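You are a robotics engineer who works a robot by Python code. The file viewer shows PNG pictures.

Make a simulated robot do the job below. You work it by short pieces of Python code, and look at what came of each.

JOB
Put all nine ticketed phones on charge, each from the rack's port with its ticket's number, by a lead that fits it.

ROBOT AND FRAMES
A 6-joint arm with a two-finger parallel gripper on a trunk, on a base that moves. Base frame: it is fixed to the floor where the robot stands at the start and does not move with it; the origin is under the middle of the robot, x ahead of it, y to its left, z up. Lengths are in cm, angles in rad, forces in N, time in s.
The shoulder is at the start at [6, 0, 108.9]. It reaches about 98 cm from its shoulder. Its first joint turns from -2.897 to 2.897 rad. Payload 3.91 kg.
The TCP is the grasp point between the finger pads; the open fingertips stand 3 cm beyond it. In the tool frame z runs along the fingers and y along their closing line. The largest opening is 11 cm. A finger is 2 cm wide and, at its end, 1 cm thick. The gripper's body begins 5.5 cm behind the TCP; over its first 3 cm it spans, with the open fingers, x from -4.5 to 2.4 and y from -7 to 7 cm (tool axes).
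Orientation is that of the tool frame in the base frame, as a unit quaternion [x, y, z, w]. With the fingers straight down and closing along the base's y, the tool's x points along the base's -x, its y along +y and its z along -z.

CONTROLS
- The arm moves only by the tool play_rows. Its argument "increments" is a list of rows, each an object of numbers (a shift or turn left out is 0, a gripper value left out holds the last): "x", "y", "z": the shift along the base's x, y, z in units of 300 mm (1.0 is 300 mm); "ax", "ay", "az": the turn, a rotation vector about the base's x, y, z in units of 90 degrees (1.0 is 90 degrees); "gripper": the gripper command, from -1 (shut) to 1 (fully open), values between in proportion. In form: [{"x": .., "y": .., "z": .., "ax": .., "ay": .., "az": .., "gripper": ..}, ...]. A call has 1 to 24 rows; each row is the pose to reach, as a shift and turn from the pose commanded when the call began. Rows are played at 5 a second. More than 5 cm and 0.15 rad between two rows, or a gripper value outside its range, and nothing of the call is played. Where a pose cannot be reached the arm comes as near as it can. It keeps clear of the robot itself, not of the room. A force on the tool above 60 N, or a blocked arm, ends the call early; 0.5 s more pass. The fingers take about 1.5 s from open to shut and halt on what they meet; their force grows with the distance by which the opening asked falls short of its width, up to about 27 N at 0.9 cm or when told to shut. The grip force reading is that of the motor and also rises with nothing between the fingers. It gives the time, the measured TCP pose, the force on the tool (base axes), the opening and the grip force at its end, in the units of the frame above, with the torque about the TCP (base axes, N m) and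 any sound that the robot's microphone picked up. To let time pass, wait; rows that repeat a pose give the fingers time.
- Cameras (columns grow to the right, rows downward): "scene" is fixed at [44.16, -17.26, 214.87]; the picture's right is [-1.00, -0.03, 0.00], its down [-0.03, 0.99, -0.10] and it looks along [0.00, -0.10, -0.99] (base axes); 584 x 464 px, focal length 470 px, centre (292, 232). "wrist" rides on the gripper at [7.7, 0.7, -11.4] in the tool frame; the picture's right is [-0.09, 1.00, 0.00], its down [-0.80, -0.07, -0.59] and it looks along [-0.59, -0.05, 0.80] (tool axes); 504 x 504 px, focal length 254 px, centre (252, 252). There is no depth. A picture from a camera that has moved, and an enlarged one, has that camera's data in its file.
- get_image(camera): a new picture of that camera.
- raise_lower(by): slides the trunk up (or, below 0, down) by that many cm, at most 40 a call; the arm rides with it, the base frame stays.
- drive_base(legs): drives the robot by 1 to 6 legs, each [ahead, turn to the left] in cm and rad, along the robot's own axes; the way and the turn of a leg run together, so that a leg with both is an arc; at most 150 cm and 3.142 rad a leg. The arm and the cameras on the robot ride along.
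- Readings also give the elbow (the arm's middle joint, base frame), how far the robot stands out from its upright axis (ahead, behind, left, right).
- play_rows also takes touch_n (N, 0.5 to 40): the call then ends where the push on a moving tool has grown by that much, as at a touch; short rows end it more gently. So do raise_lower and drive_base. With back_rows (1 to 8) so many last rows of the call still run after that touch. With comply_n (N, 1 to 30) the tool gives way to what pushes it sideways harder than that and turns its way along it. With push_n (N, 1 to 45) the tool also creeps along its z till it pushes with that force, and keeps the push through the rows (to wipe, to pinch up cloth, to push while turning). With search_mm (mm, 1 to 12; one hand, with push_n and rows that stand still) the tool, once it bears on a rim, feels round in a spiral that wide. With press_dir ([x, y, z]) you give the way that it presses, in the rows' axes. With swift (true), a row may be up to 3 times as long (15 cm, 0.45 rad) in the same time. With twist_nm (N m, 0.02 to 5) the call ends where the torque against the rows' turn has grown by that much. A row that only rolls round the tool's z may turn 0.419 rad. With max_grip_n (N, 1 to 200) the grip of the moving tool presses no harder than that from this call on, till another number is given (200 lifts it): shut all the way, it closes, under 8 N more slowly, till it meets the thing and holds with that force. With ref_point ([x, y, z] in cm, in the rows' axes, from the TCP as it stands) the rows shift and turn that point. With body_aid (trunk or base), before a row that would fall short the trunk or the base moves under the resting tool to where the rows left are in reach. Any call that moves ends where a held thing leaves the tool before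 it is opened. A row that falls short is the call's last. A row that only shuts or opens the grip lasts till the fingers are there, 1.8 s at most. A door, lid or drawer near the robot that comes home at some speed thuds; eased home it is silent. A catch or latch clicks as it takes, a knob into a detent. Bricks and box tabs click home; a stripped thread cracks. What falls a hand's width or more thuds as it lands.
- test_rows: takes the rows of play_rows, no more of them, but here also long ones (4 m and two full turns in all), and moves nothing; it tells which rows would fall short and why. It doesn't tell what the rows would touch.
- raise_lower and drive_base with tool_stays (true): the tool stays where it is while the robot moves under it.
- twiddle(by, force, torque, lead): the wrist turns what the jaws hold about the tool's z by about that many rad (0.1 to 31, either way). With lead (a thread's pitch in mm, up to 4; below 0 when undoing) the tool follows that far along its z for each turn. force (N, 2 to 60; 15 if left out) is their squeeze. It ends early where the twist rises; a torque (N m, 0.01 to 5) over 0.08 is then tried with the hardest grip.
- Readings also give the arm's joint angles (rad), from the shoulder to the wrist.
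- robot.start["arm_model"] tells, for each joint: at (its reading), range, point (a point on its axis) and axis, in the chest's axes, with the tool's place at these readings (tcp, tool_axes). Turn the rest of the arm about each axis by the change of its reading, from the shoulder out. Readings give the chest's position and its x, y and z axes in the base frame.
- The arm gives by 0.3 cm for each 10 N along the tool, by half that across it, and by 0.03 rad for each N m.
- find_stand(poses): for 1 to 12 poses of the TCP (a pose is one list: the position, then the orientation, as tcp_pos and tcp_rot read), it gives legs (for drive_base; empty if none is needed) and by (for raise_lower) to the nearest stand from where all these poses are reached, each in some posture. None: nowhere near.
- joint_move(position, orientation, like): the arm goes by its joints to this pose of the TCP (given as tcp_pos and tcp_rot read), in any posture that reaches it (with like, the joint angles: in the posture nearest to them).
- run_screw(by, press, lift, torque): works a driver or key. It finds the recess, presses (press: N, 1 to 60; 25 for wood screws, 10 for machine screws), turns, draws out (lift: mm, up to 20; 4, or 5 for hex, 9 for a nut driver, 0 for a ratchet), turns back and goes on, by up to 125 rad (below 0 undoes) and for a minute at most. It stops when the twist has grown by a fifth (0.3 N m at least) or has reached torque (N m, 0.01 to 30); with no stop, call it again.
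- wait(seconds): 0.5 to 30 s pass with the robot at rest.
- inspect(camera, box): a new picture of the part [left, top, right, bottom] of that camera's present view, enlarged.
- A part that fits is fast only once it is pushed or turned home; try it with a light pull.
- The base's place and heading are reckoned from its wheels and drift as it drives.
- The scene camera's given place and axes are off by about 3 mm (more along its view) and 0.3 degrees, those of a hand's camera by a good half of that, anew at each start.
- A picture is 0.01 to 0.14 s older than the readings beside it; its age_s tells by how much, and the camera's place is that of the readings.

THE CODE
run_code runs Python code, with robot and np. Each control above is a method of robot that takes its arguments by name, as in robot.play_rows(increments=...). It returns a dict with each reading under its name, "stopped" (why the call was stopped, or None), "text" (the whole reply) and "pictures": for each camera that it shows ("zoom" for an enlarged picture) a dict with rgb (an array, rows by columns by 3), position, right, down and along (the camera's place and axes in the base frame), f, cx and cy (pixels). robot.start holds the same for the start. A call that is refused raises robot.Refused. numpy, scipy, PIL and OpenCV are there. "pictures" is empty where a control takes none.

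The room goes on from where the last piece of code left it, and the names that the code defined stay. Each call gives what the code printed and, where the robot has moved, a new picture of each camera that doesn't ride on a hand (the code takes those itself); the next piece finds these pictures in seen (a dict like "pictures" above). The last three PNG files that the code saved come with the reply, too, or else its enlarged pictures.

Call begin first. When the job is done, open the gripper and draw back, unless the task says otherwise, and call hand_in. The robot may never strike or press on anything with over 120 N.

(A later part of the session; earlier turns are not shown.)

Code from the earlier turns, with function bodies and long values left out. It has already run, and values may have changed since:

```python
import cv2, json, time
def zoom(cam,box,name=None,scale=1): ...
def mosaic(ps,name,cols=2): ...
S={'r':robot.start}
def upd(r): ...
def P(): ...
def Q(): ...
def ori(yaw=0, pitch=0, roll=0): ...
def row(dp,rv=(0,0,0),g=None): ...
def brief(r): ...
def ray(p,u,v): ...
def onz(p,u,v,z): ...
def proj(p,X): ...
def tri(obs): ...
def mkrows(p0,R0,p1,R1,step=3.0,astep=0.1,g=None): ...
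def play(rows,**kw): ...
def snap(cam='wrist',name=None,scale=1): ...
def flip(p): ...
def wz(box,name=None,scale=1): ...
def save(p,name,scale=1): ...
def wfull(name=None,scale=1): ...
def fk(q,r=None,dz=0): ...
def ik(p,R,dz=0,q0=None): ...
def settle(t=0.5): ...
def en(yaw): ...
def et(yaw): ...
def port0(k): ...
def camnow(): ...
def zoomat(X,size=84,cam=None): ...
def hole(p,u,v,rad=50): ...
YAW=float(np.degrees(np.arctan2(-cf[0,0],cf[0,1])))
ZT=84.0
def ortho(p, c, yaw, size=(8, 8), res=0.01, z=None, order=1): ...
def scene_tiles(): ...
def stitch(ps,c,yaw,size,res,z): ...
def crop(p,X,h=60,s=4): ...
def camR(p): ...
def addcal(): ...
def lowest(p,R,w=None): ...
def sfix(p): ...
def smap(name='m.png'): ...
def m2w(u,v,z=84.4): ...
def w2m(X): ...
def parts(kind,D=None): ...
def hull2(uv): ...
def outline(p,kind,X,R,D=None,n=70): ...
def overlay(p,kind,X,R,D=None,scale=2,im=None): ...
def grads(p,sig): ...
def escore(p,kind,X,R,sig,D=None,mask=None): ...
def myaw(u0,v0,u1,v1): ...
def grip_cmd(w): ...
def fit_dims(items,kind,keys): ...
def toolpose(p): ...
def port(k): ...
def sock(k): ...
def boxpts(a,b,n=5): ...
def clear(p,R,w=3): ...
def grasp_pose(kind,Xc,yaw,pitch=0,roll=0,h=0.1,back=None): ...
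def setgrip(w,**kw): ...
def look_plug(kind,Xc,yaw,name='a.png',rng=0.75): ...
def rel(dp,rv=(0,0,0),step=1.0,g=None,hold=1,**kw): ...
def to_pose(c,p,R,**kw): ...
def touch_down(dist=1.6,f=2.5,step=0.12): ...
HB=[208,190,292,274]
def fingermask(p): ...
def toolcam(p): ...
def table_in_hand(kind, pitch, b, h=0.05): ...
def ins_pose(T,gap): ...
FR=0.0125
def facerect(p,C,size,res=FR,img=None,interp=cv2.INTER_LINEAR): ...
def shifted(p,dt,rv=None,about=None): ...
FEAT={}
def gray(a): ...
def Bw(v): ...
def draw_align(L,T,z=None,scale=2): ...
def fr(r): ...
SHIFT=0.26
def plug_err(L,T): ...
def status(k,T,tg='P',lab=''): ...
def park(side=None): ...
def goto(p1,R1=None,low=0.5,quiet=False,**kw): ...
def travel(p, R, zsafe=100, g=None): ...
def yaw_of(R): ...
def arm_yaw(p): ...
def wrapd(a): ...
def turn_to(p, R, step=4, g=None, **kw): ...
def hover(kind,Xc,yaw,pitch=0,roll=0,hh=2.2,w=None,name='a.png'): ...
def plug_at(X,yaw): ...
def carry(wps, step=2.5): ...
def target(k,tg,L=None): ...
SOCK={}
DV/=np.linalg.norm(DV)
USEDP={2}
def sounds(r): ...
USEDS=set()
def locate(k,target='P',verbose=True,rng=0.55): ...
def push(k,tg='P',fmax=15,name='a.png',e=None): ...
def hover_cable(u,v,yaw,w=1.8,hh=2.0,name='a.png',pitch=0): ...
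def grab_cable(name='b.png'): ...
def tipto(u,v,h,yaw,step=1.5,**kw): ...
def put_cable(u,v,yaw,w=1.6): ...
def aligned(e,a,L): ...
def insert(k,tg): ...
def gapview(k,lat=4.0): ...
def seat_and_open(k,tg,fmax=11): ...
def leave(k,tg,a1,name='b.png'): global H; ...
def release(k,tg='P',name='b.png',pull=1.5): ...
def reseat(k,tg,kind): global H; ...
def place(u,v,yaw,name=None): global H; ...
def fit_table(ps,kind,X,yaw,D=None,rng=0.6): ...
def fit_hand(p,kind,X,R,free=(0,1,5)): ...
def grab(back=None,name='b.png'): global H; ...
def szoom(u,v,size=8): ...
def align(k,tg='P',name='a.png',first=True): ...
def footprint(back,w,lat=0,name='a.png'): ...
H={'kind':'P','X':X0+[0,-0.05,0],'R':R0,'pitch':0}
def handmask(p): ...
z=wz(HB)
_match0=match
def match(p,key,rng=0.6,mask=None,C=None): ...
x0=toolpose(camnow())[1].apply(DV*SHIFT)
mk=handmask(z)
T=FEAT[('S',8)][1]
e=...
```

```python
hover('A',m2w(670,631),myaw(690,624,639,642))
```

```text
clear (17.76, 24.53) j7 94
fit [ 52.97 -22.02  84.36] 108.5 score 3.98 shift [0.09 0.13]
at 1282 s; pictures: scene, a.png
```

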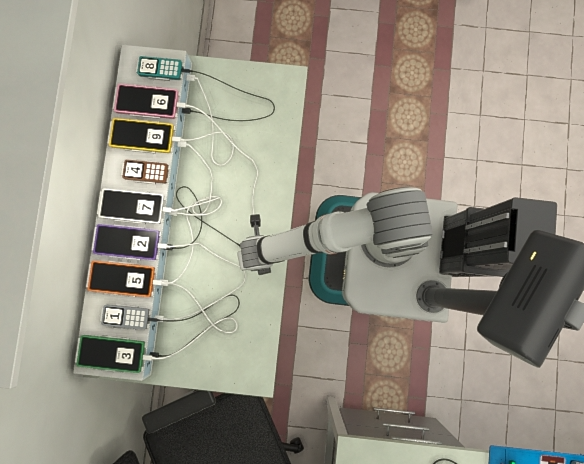

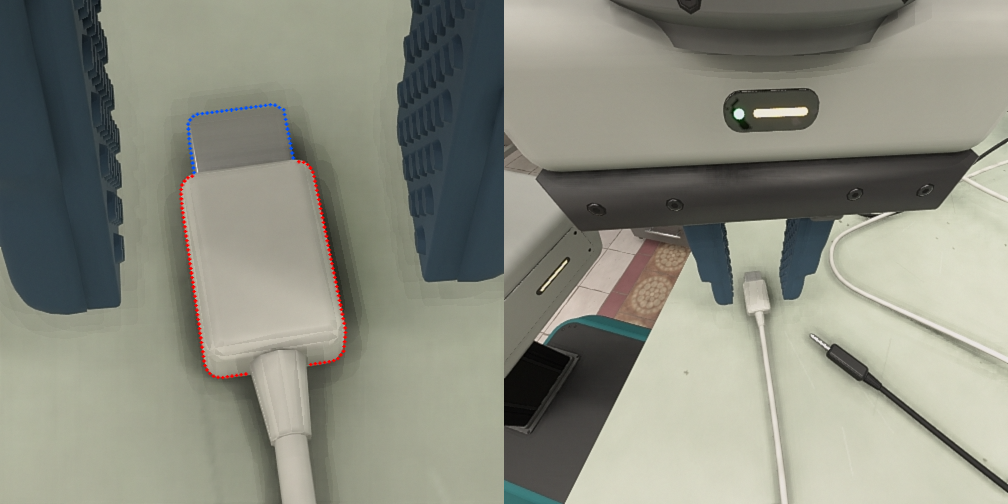

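```python
if grab(back=1.35):
    if carry([(730,610,6,100),(900,510,9,60),(1020,410,10,15),(1012,290,7,YAW)]):
        L,e,a=align(6,'P')
```

```text
touch t=1285.8 p=[53.02, -22.1, 86.94] F=[0.9, 0.3, 0.3] T=[-0.03, -0.02, 0.05] w=2.92 gf=0.1 stop=stopped in row 10: the force on the tool changed by as much as was asked; the commanded pose now lies on the row's line, as far along as the tool got
grip t=1287.5 p=[52.81, -22.13, 86.94] F=[-0.5, -0.2, 0.8] T=[-0.01, 0.02, -0.02] w=1.50 gf=27.4 stop=None
in hand [-1.358 -0.047  2.69 ] [-0.072 -0.002] 3.08
  at (730, 610, 6, 100) F [0.0, 0.8, -0.5] w 1.5 
  at (900, 510, 9, 60) F [-0.2, -0.2, -0.7] w 1.5 
  at (1020, 410, 10, 15) F [-0.2, -0.1, -0.1] w 1.5 
  at (1012, 290, 7, -4.2435997738601605) F [-0.3, -0.4, 0.0] w 1.5 
 feats [('P6', 0.88), ('D7', 0.99), ('D8', 0.98)] res [-0.2 -0.  -0.1  0.1  0.4  0. ] corr [-0.14  0.04  0.08] [-0.03  0.03 -0.07]
   [-1.488  0.028  0.118] [ 0.09  0.12 -0.31] F [-0.2 -0.4  0.1] 3
   [-0.38  -0.019  0.037] [ 0.03  0.2  -0.36] F [ 0.3 -0.  -0.1] 2
at 1298 s; pictures: scene, b.png, a.png
```

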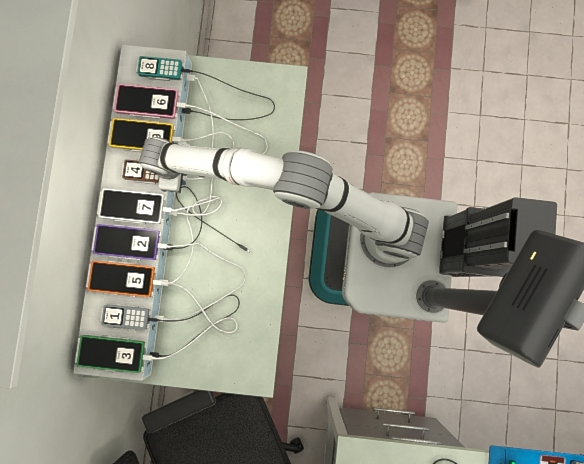

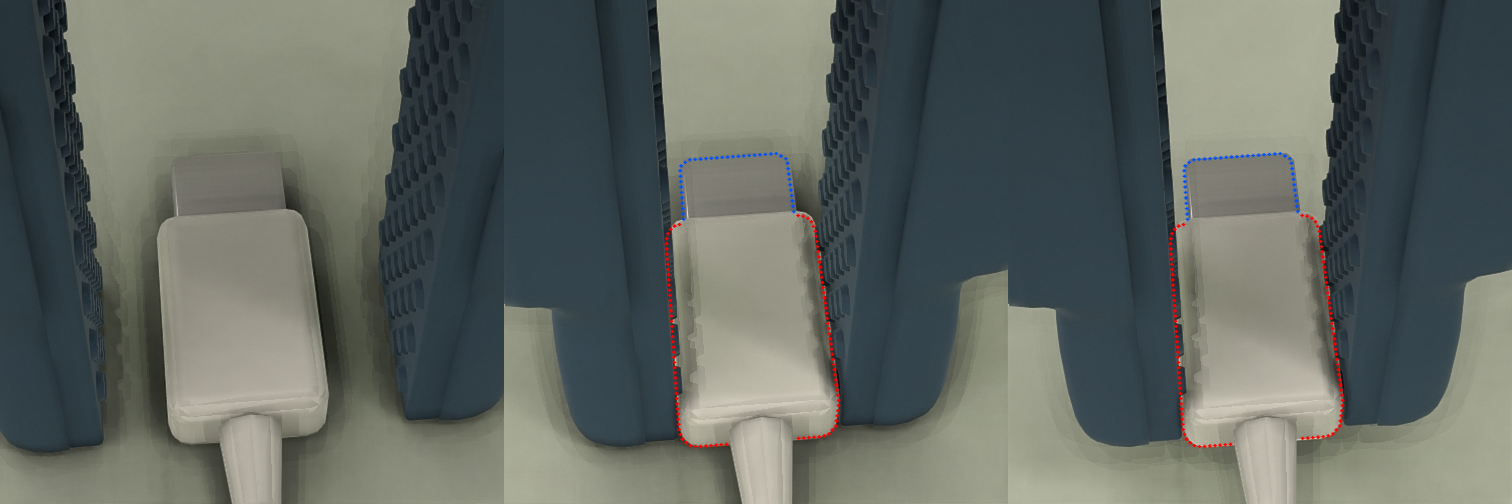

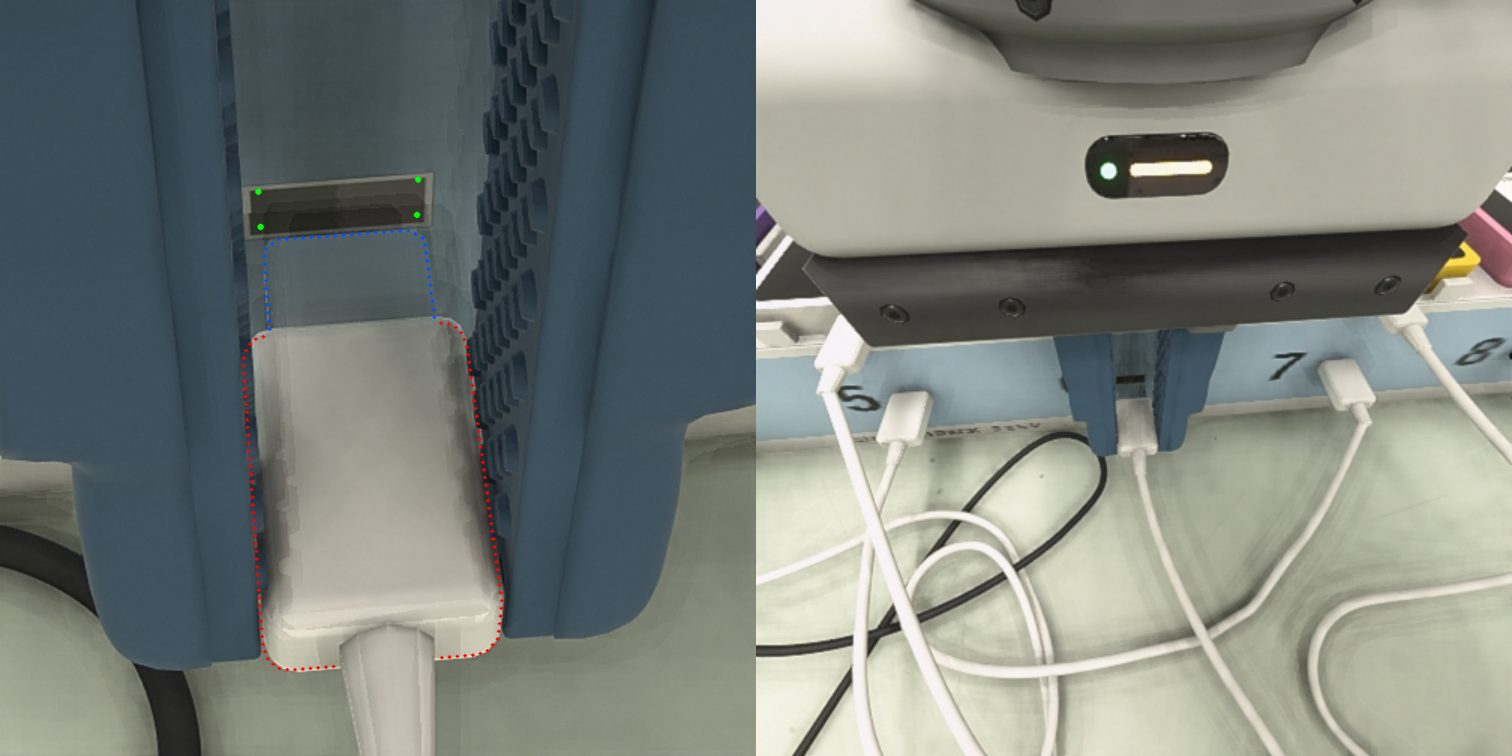

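```python
USEDP.add(6)
ok=push(6,'P',fmax=15,name='p.png',e=e);print(ok)
if ok and release(6,'P'):
    park();smap('c.png')
```

```text
push [ 0.167 -0.052 -0.014] [ 0.14  0.39 -0.25] F [-3.   0.  -2.2] 3
 push [ 0.388 -0.034 -0.049] [ 0.23  0.54 -0.22] F [-7.2  2.2 -2.1] 2
 push [ 0.512 -0.046 -0.086] [ 0.15  0.86 -0.29] F [-10.6   1.4  -1.4] 2
 push [ 0.862 -0.112 -0.205] [ 0.06  0.72 -0.32] F [-9.2 -1.  -1.6] 1
   >> heard: snap
 push [ 0.993 -0.073 -0.159] [ 0.17  1.02 -0.19] F [-14.4  -1.   -0.1] 1
 push [ 0.998 -0.071 -0.159] [ 0.22  1.19 -0.16] F [-16.6   1.4  -0.1] 1
home 1.0
True
holds [ 1.054 -0.112 -0.201] F [ 2.2 -0.2  1. ]
  seated [ 1.014 -0.079 -0.16 ] [-12.7  -1.1   0.8]
  open at [-2.9  0.   1.2]
at 1333 s; pictures: scene, p.png, b.png, c.png
```

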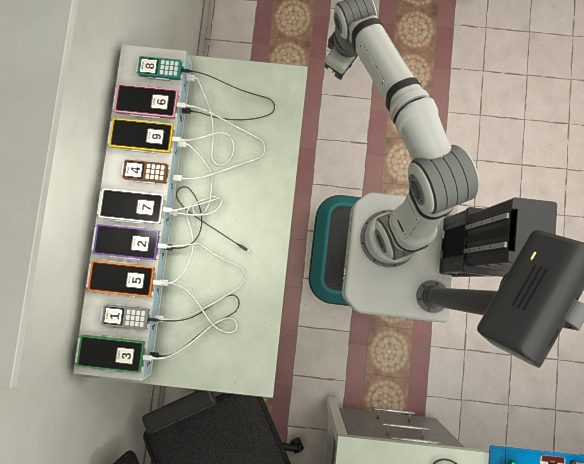

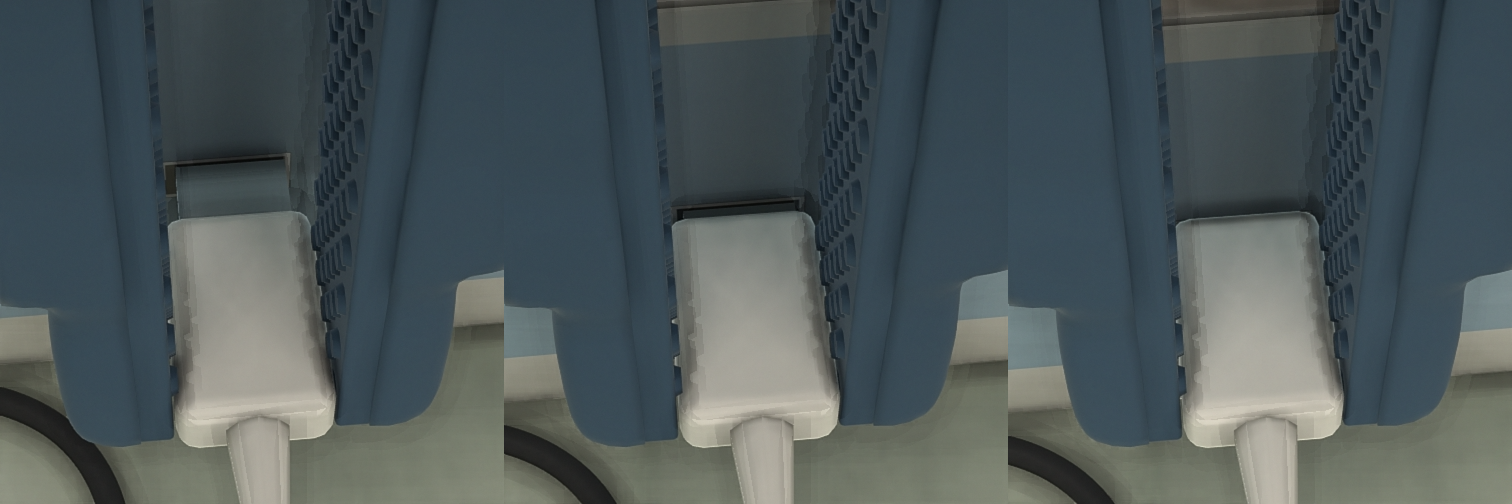

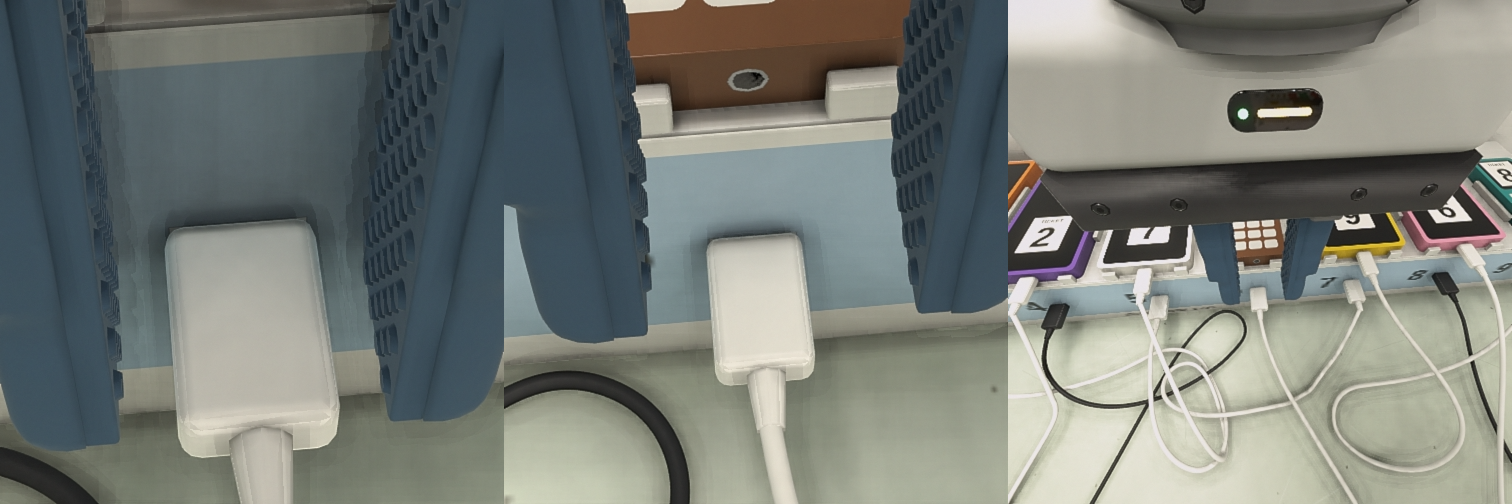

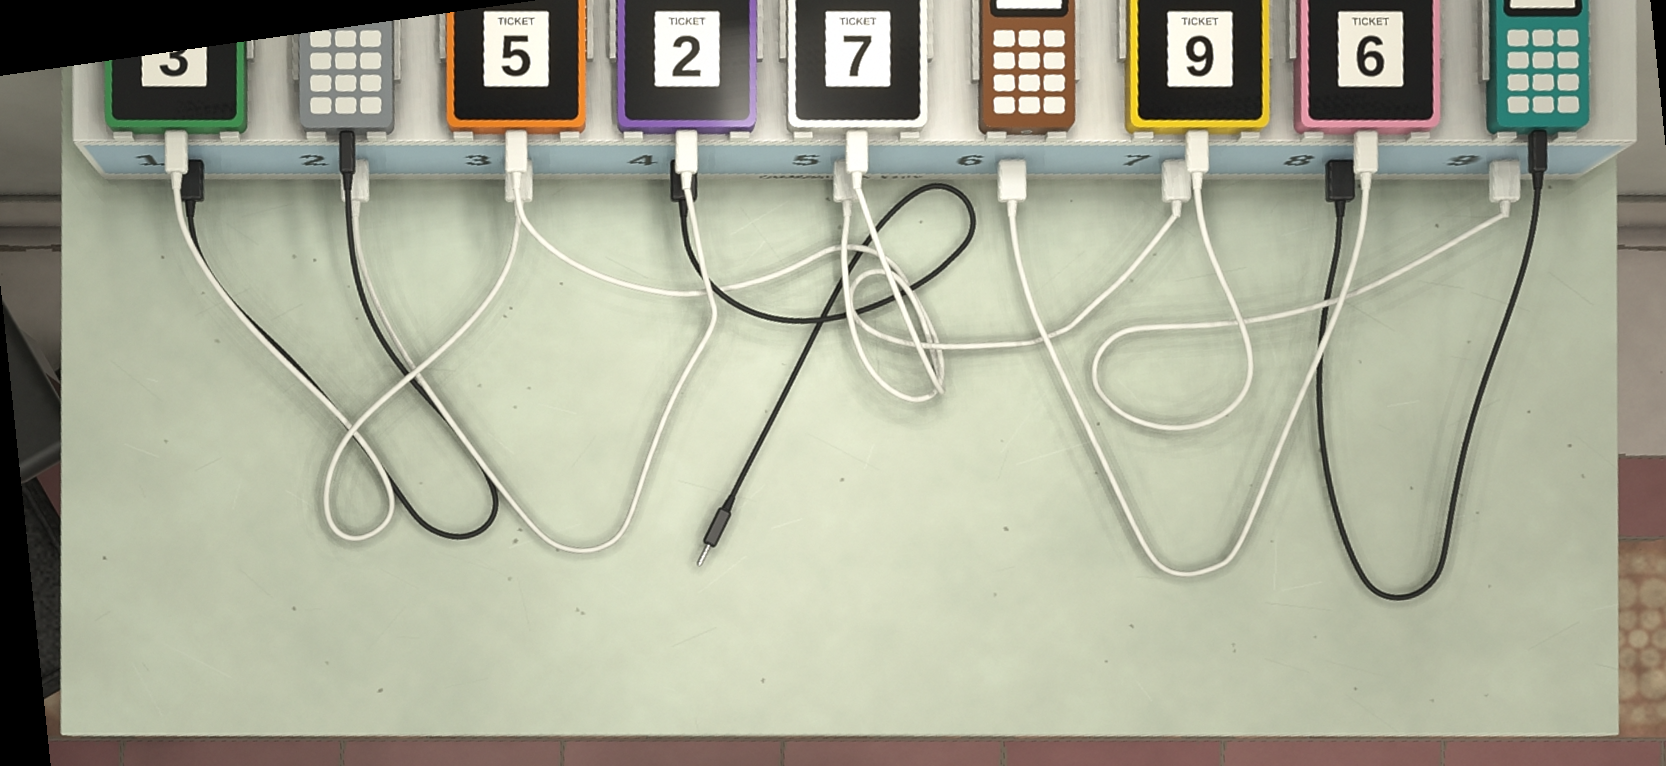

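```python
hover('P',m2w(716,527),myaw(726,509,700,565))
```

```text
clear (10.63, 18.72) j7 146
fit [ 58.91 -25.13  84.4 ] 149.8 score 3.54 shift [0.01 0.23]
at 1341 s; pictures: scene, a.png
```

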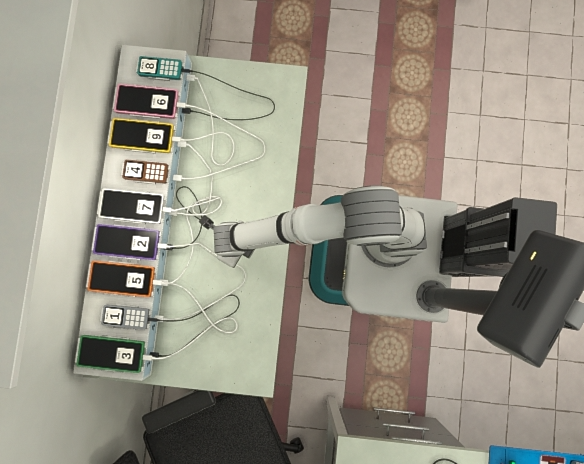

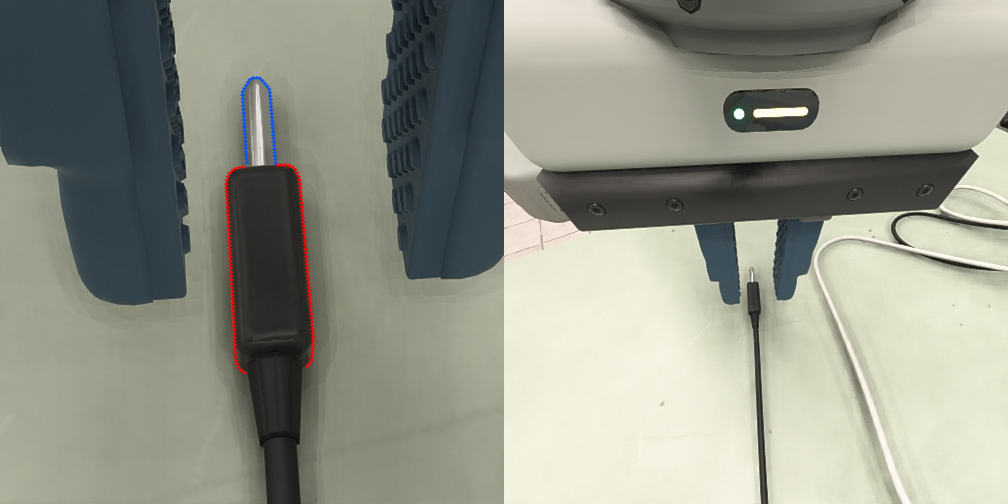

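```python
if grab(back=1.6):
    p,R=plug_at(m2w(672,655,ZT+1.6),150);r=goto(p,R,step=0.5,touch_n=3.5,quiet=True);print(brief(r));sounds(r)
    c=camnow();a=szoom(850,300);smap('c.png')
```

```text
touch t=1344.1 p=[59.31, -25.7, 86.94] F=[-0.5, 0.7, 0.5] T=[-0.04, 0.01, -0.01] w=2.11 gf=0.1 stop=stopped in row 8: the force on the tool changed by as much as was asked; the commanded pose now lies on the row's line, as far along as the tool got
grip t=1345.8 p=[59.44, -25.66, 87.11] F=[0.1, 0.3, 0.3] T=[0.01, 0.01, -0.01] w=0.79 gf=27.1 stop=None
in hand [-1.764 -0.054  2.65 ] [ 0.084 -0.009] 2.66
t=1350.0 p=[53.08, -23.14, 88.41] F=[-0.1, 0.4, 0.0] T=[0.01, -0.03, -0.01] w=0.79 gf=26.8 stop=None
at 1350 s; pictures: scene, b.png, c.png
```

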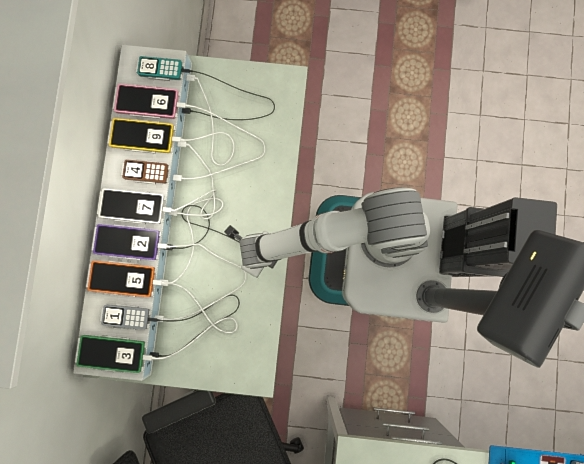

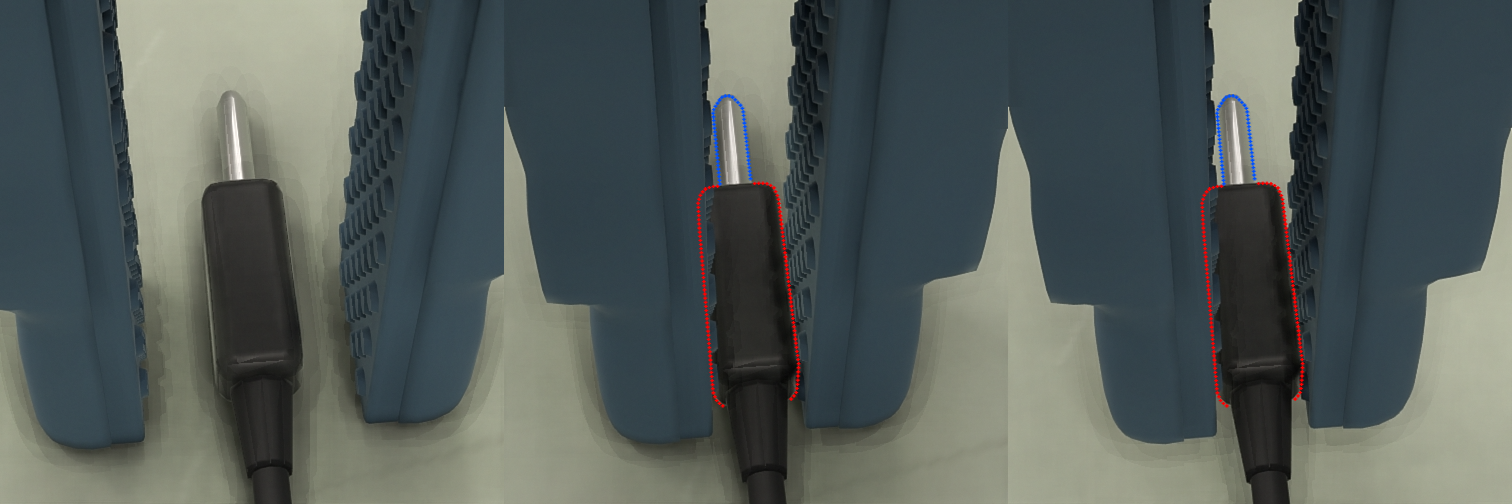

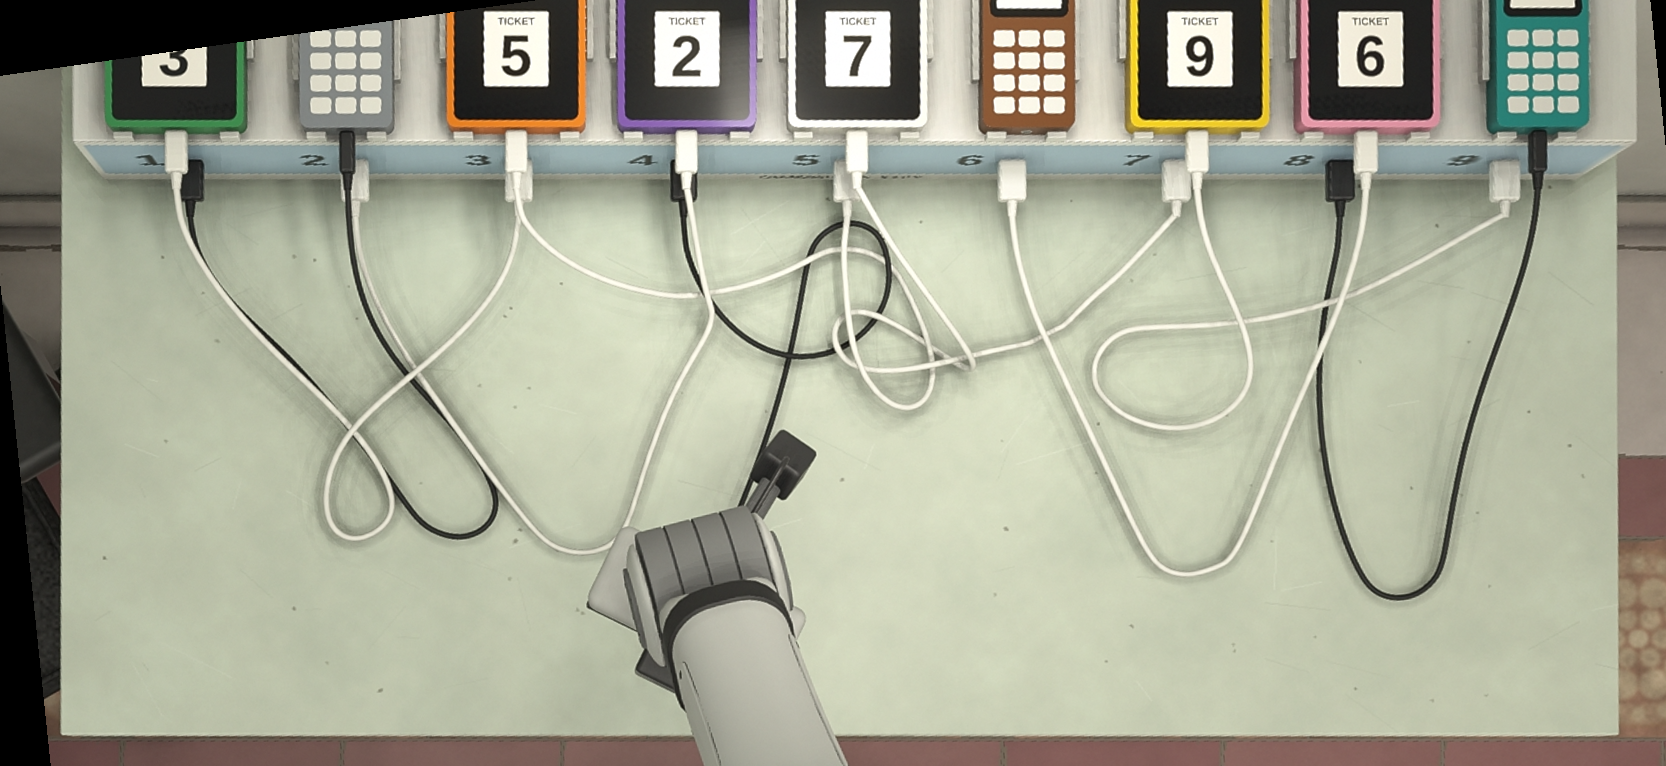

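```python
if carry([(720,600,6,120),(800,520,11,70),(930,420,13,20),(1007,285,12,YAW)],step=1.8):
    h=wz(HB);X1,R1,x,s=fit_hand(h,'P',H['X'],H['R'],free=(0,1));print(x,s)
    S['floor']=25
    L,e,a=align(6,'S');print(L['keys'])
```

```text
at (720, 600, 6, 120) F [-0.4, 0.4, -0.2] w 0.79 
  at (800, 520, 11, 70) F [0.1, -0.5, 0.4] w 0.79 
  at (930, 420, 13, 20) F [0.3, -0.3, -0.3] w 0.79 
  at (1007, 285, 12, -4.2435997738601605) F [0.7, -0.8, -0.1] w 0.79 
[0.0187568  0.01605183] 4.356181460652195
 feats [('D7', 0.98), ('D8', 0.97)] res [-0.3  0.1  0.6  0. ] corr [-0.21  0.07 -0.01] [-0.01  0.1  -0.07]
   [-1.504  0.     0.085] [ 0.14 -0.1  -0.39] F [ 0.1 -0.2  0. ] 2
   [-0.386  0.044  0.153] [ 0.2  -0.06 -0.34] F [0.  0.2 0.4] 3
   [-0.37   0.04   0.007] [ 0.19 -0.13 -0.35] F [ 0.5 -0.  -0.2] 3
[('S', 6), ('D', 7), ('D', 8)]
at 1363 s; pictures: scene, a.png
```

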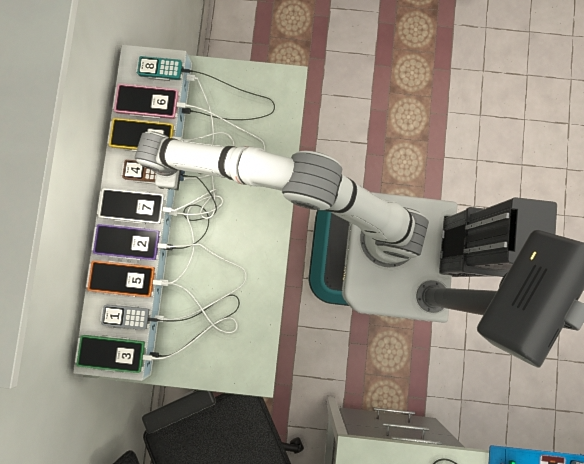

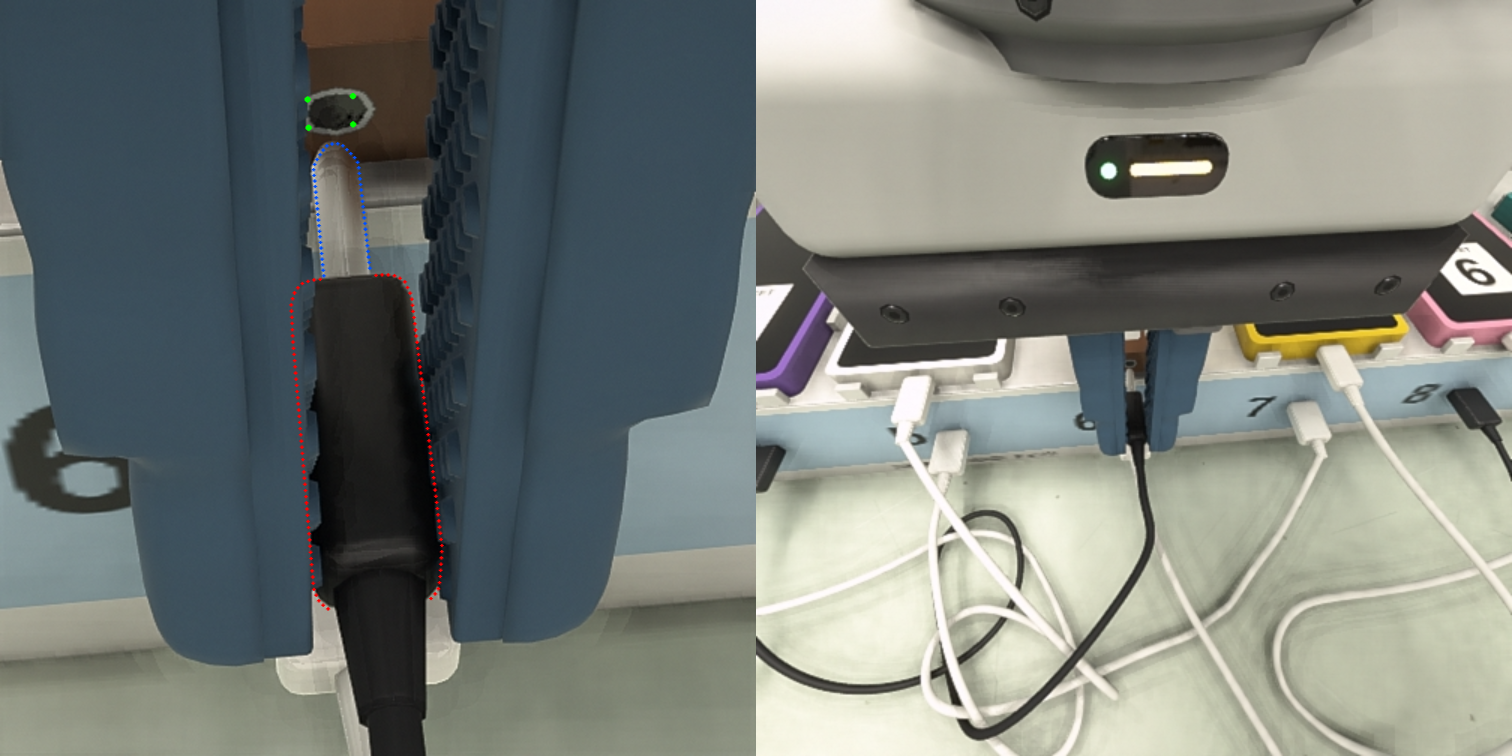

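```python
USEDS.add(6)
ok=push(6,'S',fmax=13,name='p.png',e=e);print(ok)
if ok and release(6,'S'):
    park();smap('c.png')
S['floor']=0
```

```text
push [ 0.211 -0.018 -0.042] [ 0.07 -0.17 -0.37] F [-0.2 -0.4 -0.4] 2
 push [ 0.436 -0.048  0.018] [ 0.28  0.04 -0.27] F [-3.2  1.2  0.3] 2
 push [ 0.779 -0.01   0.038] [ 0.27  0.14 -0.22] F [-3.9  1.5  1.5] 3
 push [0.893 0.009 0.045] [ 0.21  0.38 -0.34] F [-7.8 -1.1  0.4] 3
 push [1.017 0.009 0.043] [ 0.18  0.54 -0.36] F [-11.1  -0.5   0.2] 3
   >> heard: snap
 push [1.376 0.006 0.048] [ 0.2   0.38 -0.36] F [-8.  -1.   0.5] 3
 push [1.417 0.016 0.033] [ 0.14  0.72 -0.35] F [-13.   -1.3   1.1] 3
 push [1.416 0.004 0.043] [ 0.27  0.92 -0.27] F [-16.4   0.8   0.9] 3
home 1.42
True
holds [ 1.433 -0.024 -0.13 ] F [ 3.3  0.3 -1.5]
  seated [1.414 0.013 0.033] [-13.2   1.    1.4]
  open at [-3.2  0.3  0.3]
at 1402 s; pictures: scene, p.png, b.png, c.png
```

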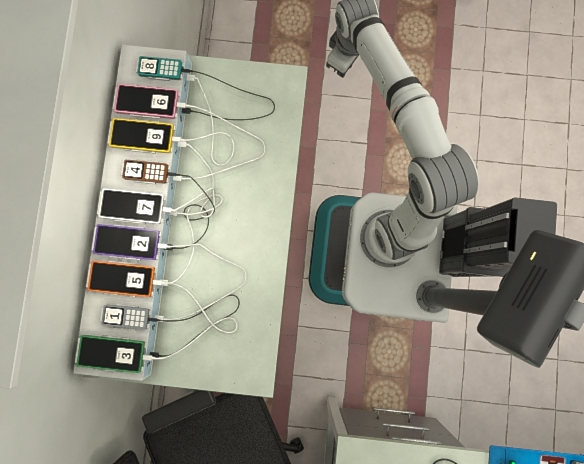

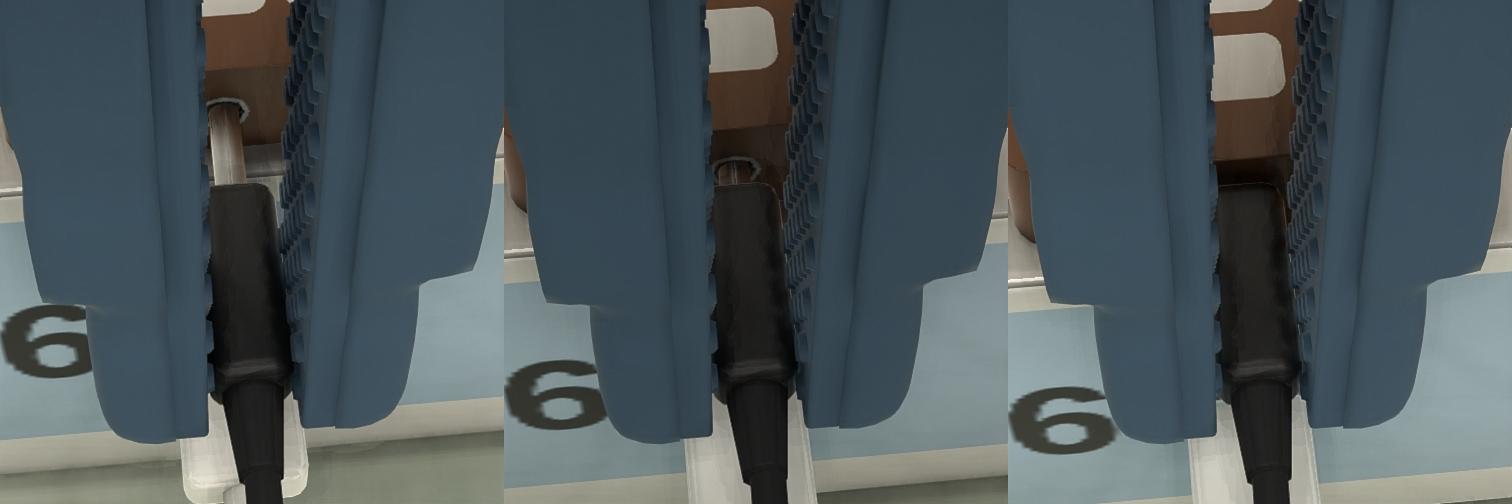

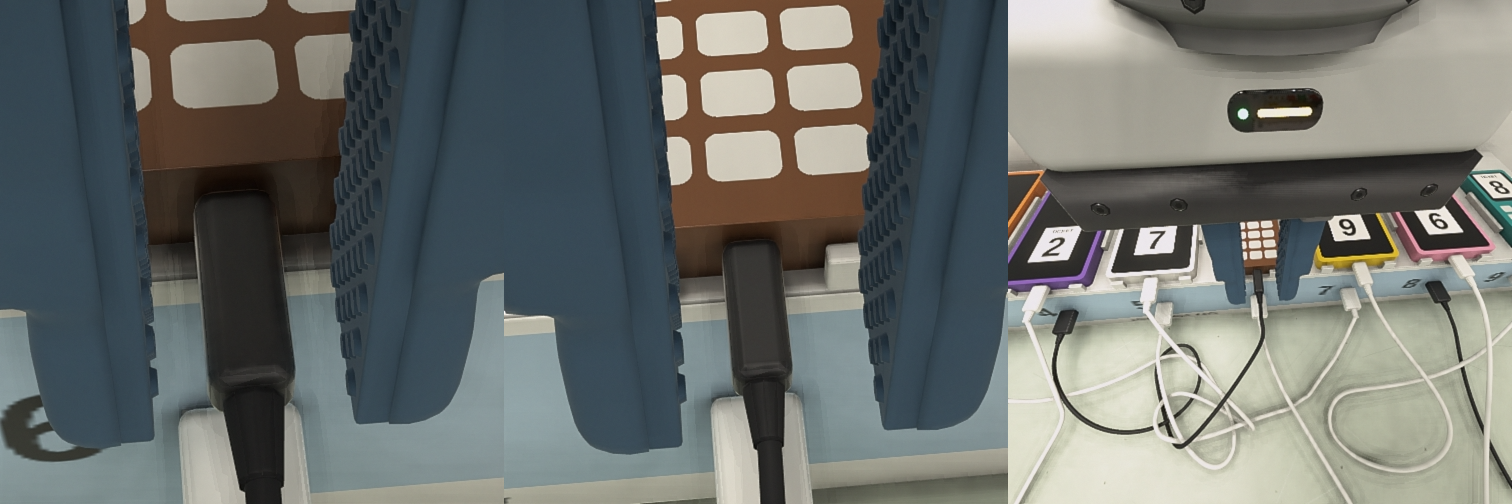

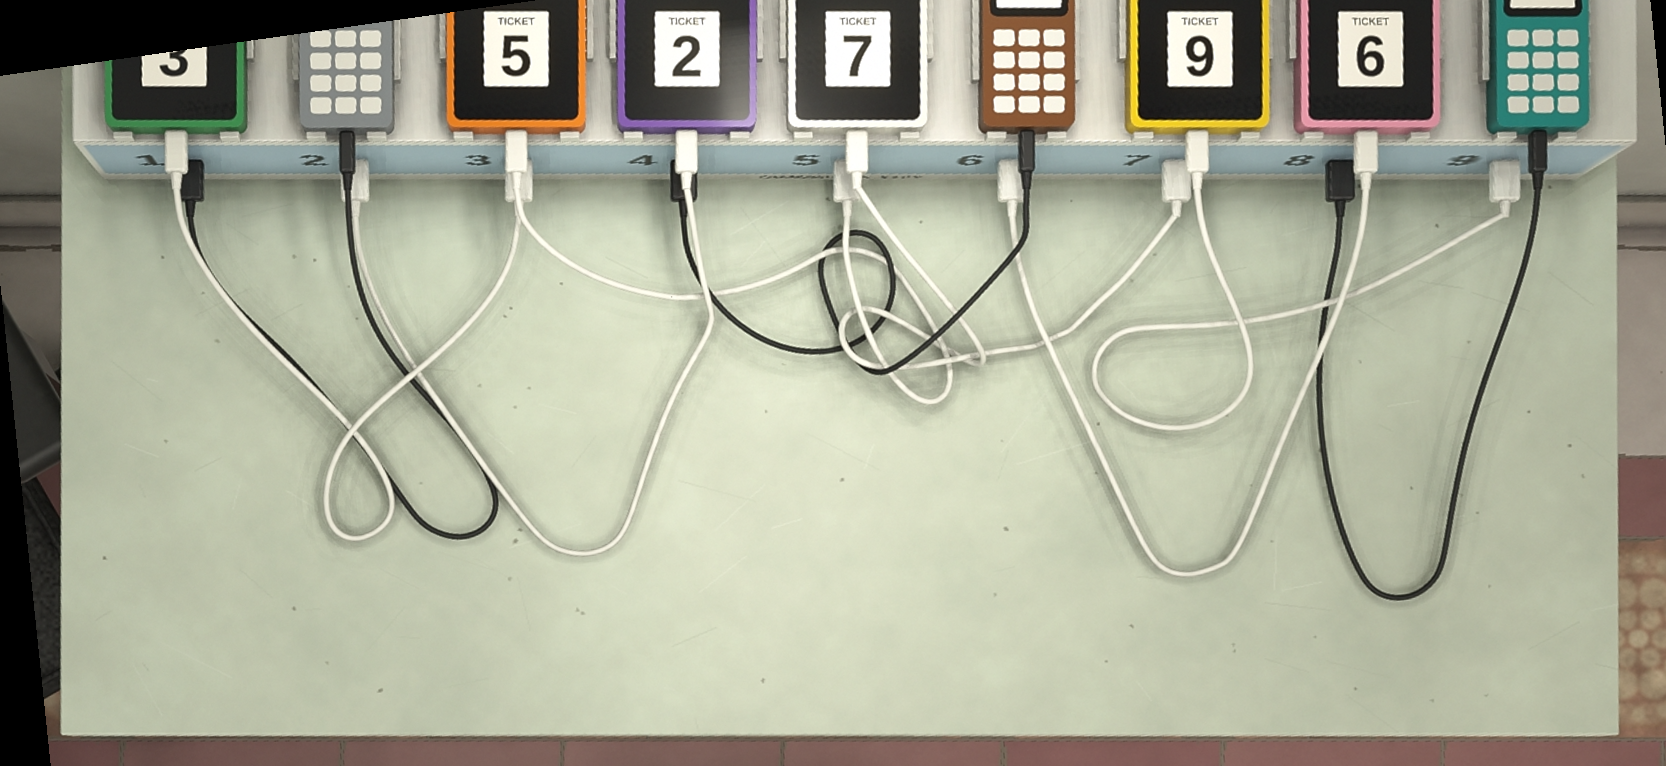

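```python
G={}
for k in range(9,0,-1):
    lat=3.5 if k>=5 else -3.5
    G[k]=gapview(k,lat=lat);r=S['r'];print(k,P().round(1),r['force'],r['stopped'])
ims=[]
for k in range(1,10):
    im=G[k].copy();cv2.putText(im,str(k),(8,28),0,1,(255,0,0),2);ims.append(im)
print(ims[0].shape)
mosaic(ims[:5],'a.png',5);mosaic(ims[5:],'b.png',4)
```

```text
out of reach, approached as far as the arm can: row 12 (row 12: the arm is stretched; short by 1.9 cm and 0.017 rad)
resid 5.61
out of reach, approached as far as the arm can: row 1 (row 1: the arm is stretched; short by 2.2 cm and 0.017 rad)
resid 6.95
9 [ 78.4 -70.  102.4] [0.0, 0.6, -0.2] None
out of reach, approached as far as the arm can: row 3 (row 3: the arm is stretched; short by 3.8 cm and 0.017 rad)
resid 3.87
8 [ 84.6 -60.6  98.5] [0.2, -0.3, -0.6] None
out of reach, approached as far as the arm can: row 1 (row 1: the arm is stretched; short by 0.6 cm and 0.0 rad)
resid 2.25
7 [ 85.1 -51.   98.3] [0.1, 1.4, -0.7] None
6 [ 86.  -41.5  98.2] [-1.1, 0.7, -0.7] None
5 [ 86.9 -32.1  98.5] [-0.1, -0.3, -0.3] None
4 [ 87.  -29.3  98.3] [0.5, -0.2, -0.2] None
3 [ 87.7 -19.6  98.3] [0.1, 0.4, 0.0] None
2 [ 88.4 -10.1  98.3] [0.3, 0.2, -0.3] None
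out of reach, approached as far as the arm can: row 2 (row 2: the arm is stretched; short by 0.8 cm and 0.0 rad)
resid 0.65
out of reach, approached as far as the arm can: row 1 (row 1: the arm is stretched; short by 2.9 cm and 0.0 rad)
resid 9.33
out of reach, approached as far as the arm can: row 1 (row 1: the arm is stretched; short by 1.1 cm and 0.0 rad)
resid 8.53
1 [ 88.2  -8.8 100.9] [0.1, -0.5, 0.4] None
(600, 360, 3)
at 1430 s; pictures: scene, a.png, b.png
```

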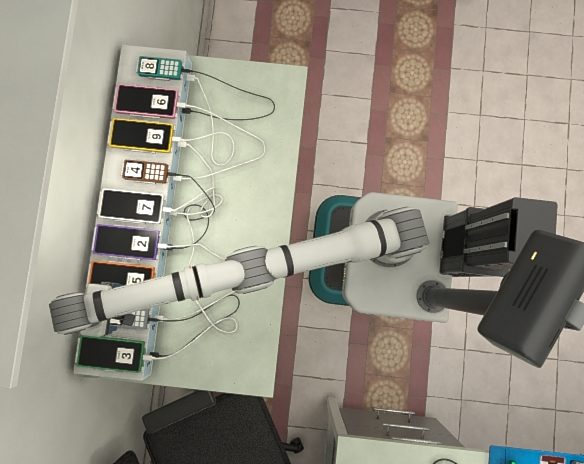

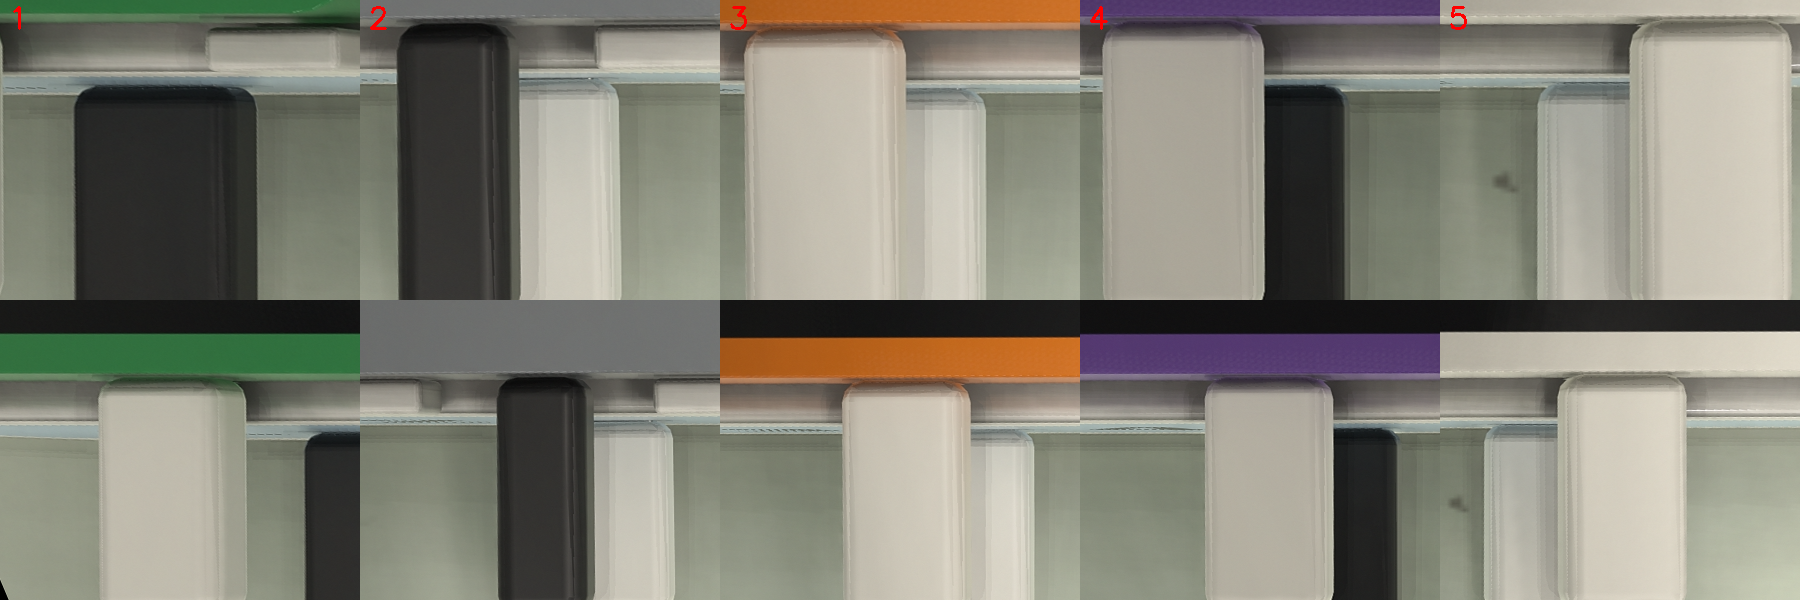

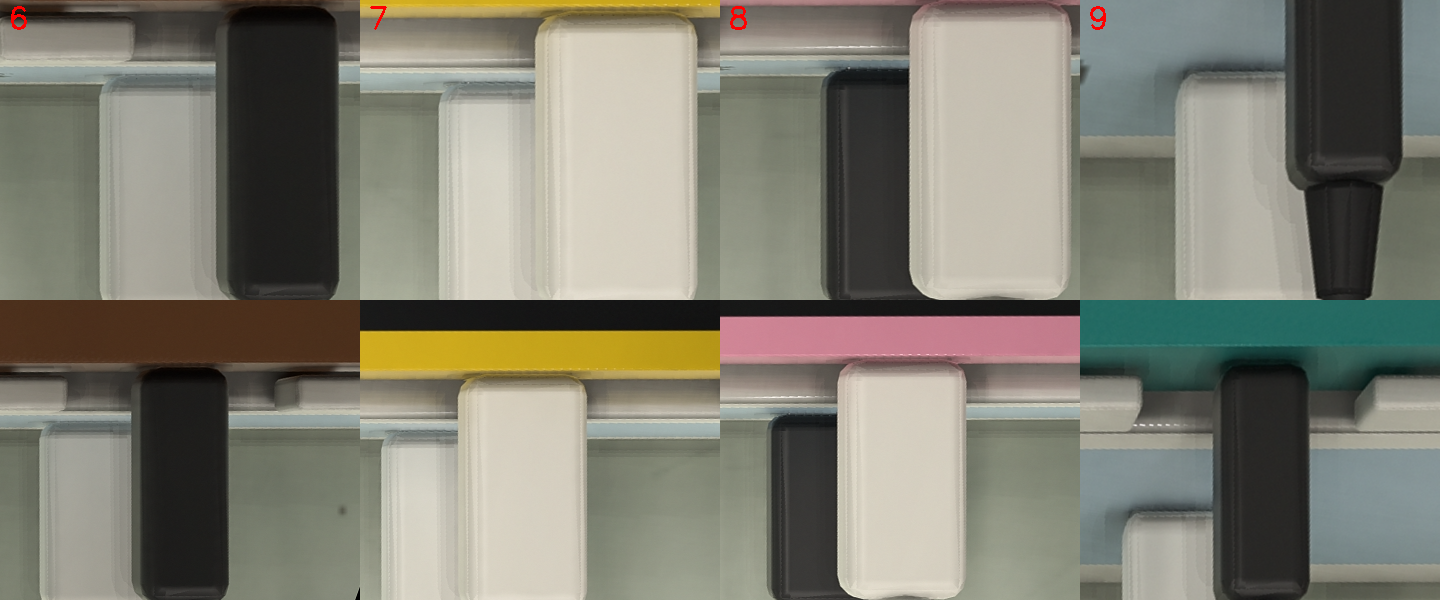

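```python
r=goto([78,-12,108],quiet=True);print(brief(r))
outs=[]
for u,name in((420,'a.png'),(790,'b.png'),(1280,'c.png')):
    X=m2w(u,300,ZT);R=ori(YAW,0)
    r=goto([X[0]+3,X[1],103],R,quiet=True,hold=1);settle();print(P().round(1),S['r']['force'])
    c=camnow();z=zoomat(m2w(u,300,ZT+3),260,c)
    im=ortho(z,m2w(u,300,ZT+3),YAW,(30,24),0.025,z=ZT+3)
    mosaic([im],name,1)
```

```text
t=1432.1 p=[78.02, -11.84, 107.99] F=[-0.3, -0.9, -0.8] T=[-0.02, -0.01, -0.03] w=9.02 gf=0.1 stop=None
[ 76.7  -8.7 103.1] [0.1, -0.2, -0.1]
[ 75.1 -30.7 103. ] [-0.4, -0.4, -1.1]
[ 73.5 -60.3 103. ] [-0.6, 0.0, 0.6]
at 1439 s; pictures: scene, a.png, b.png, c.png
```

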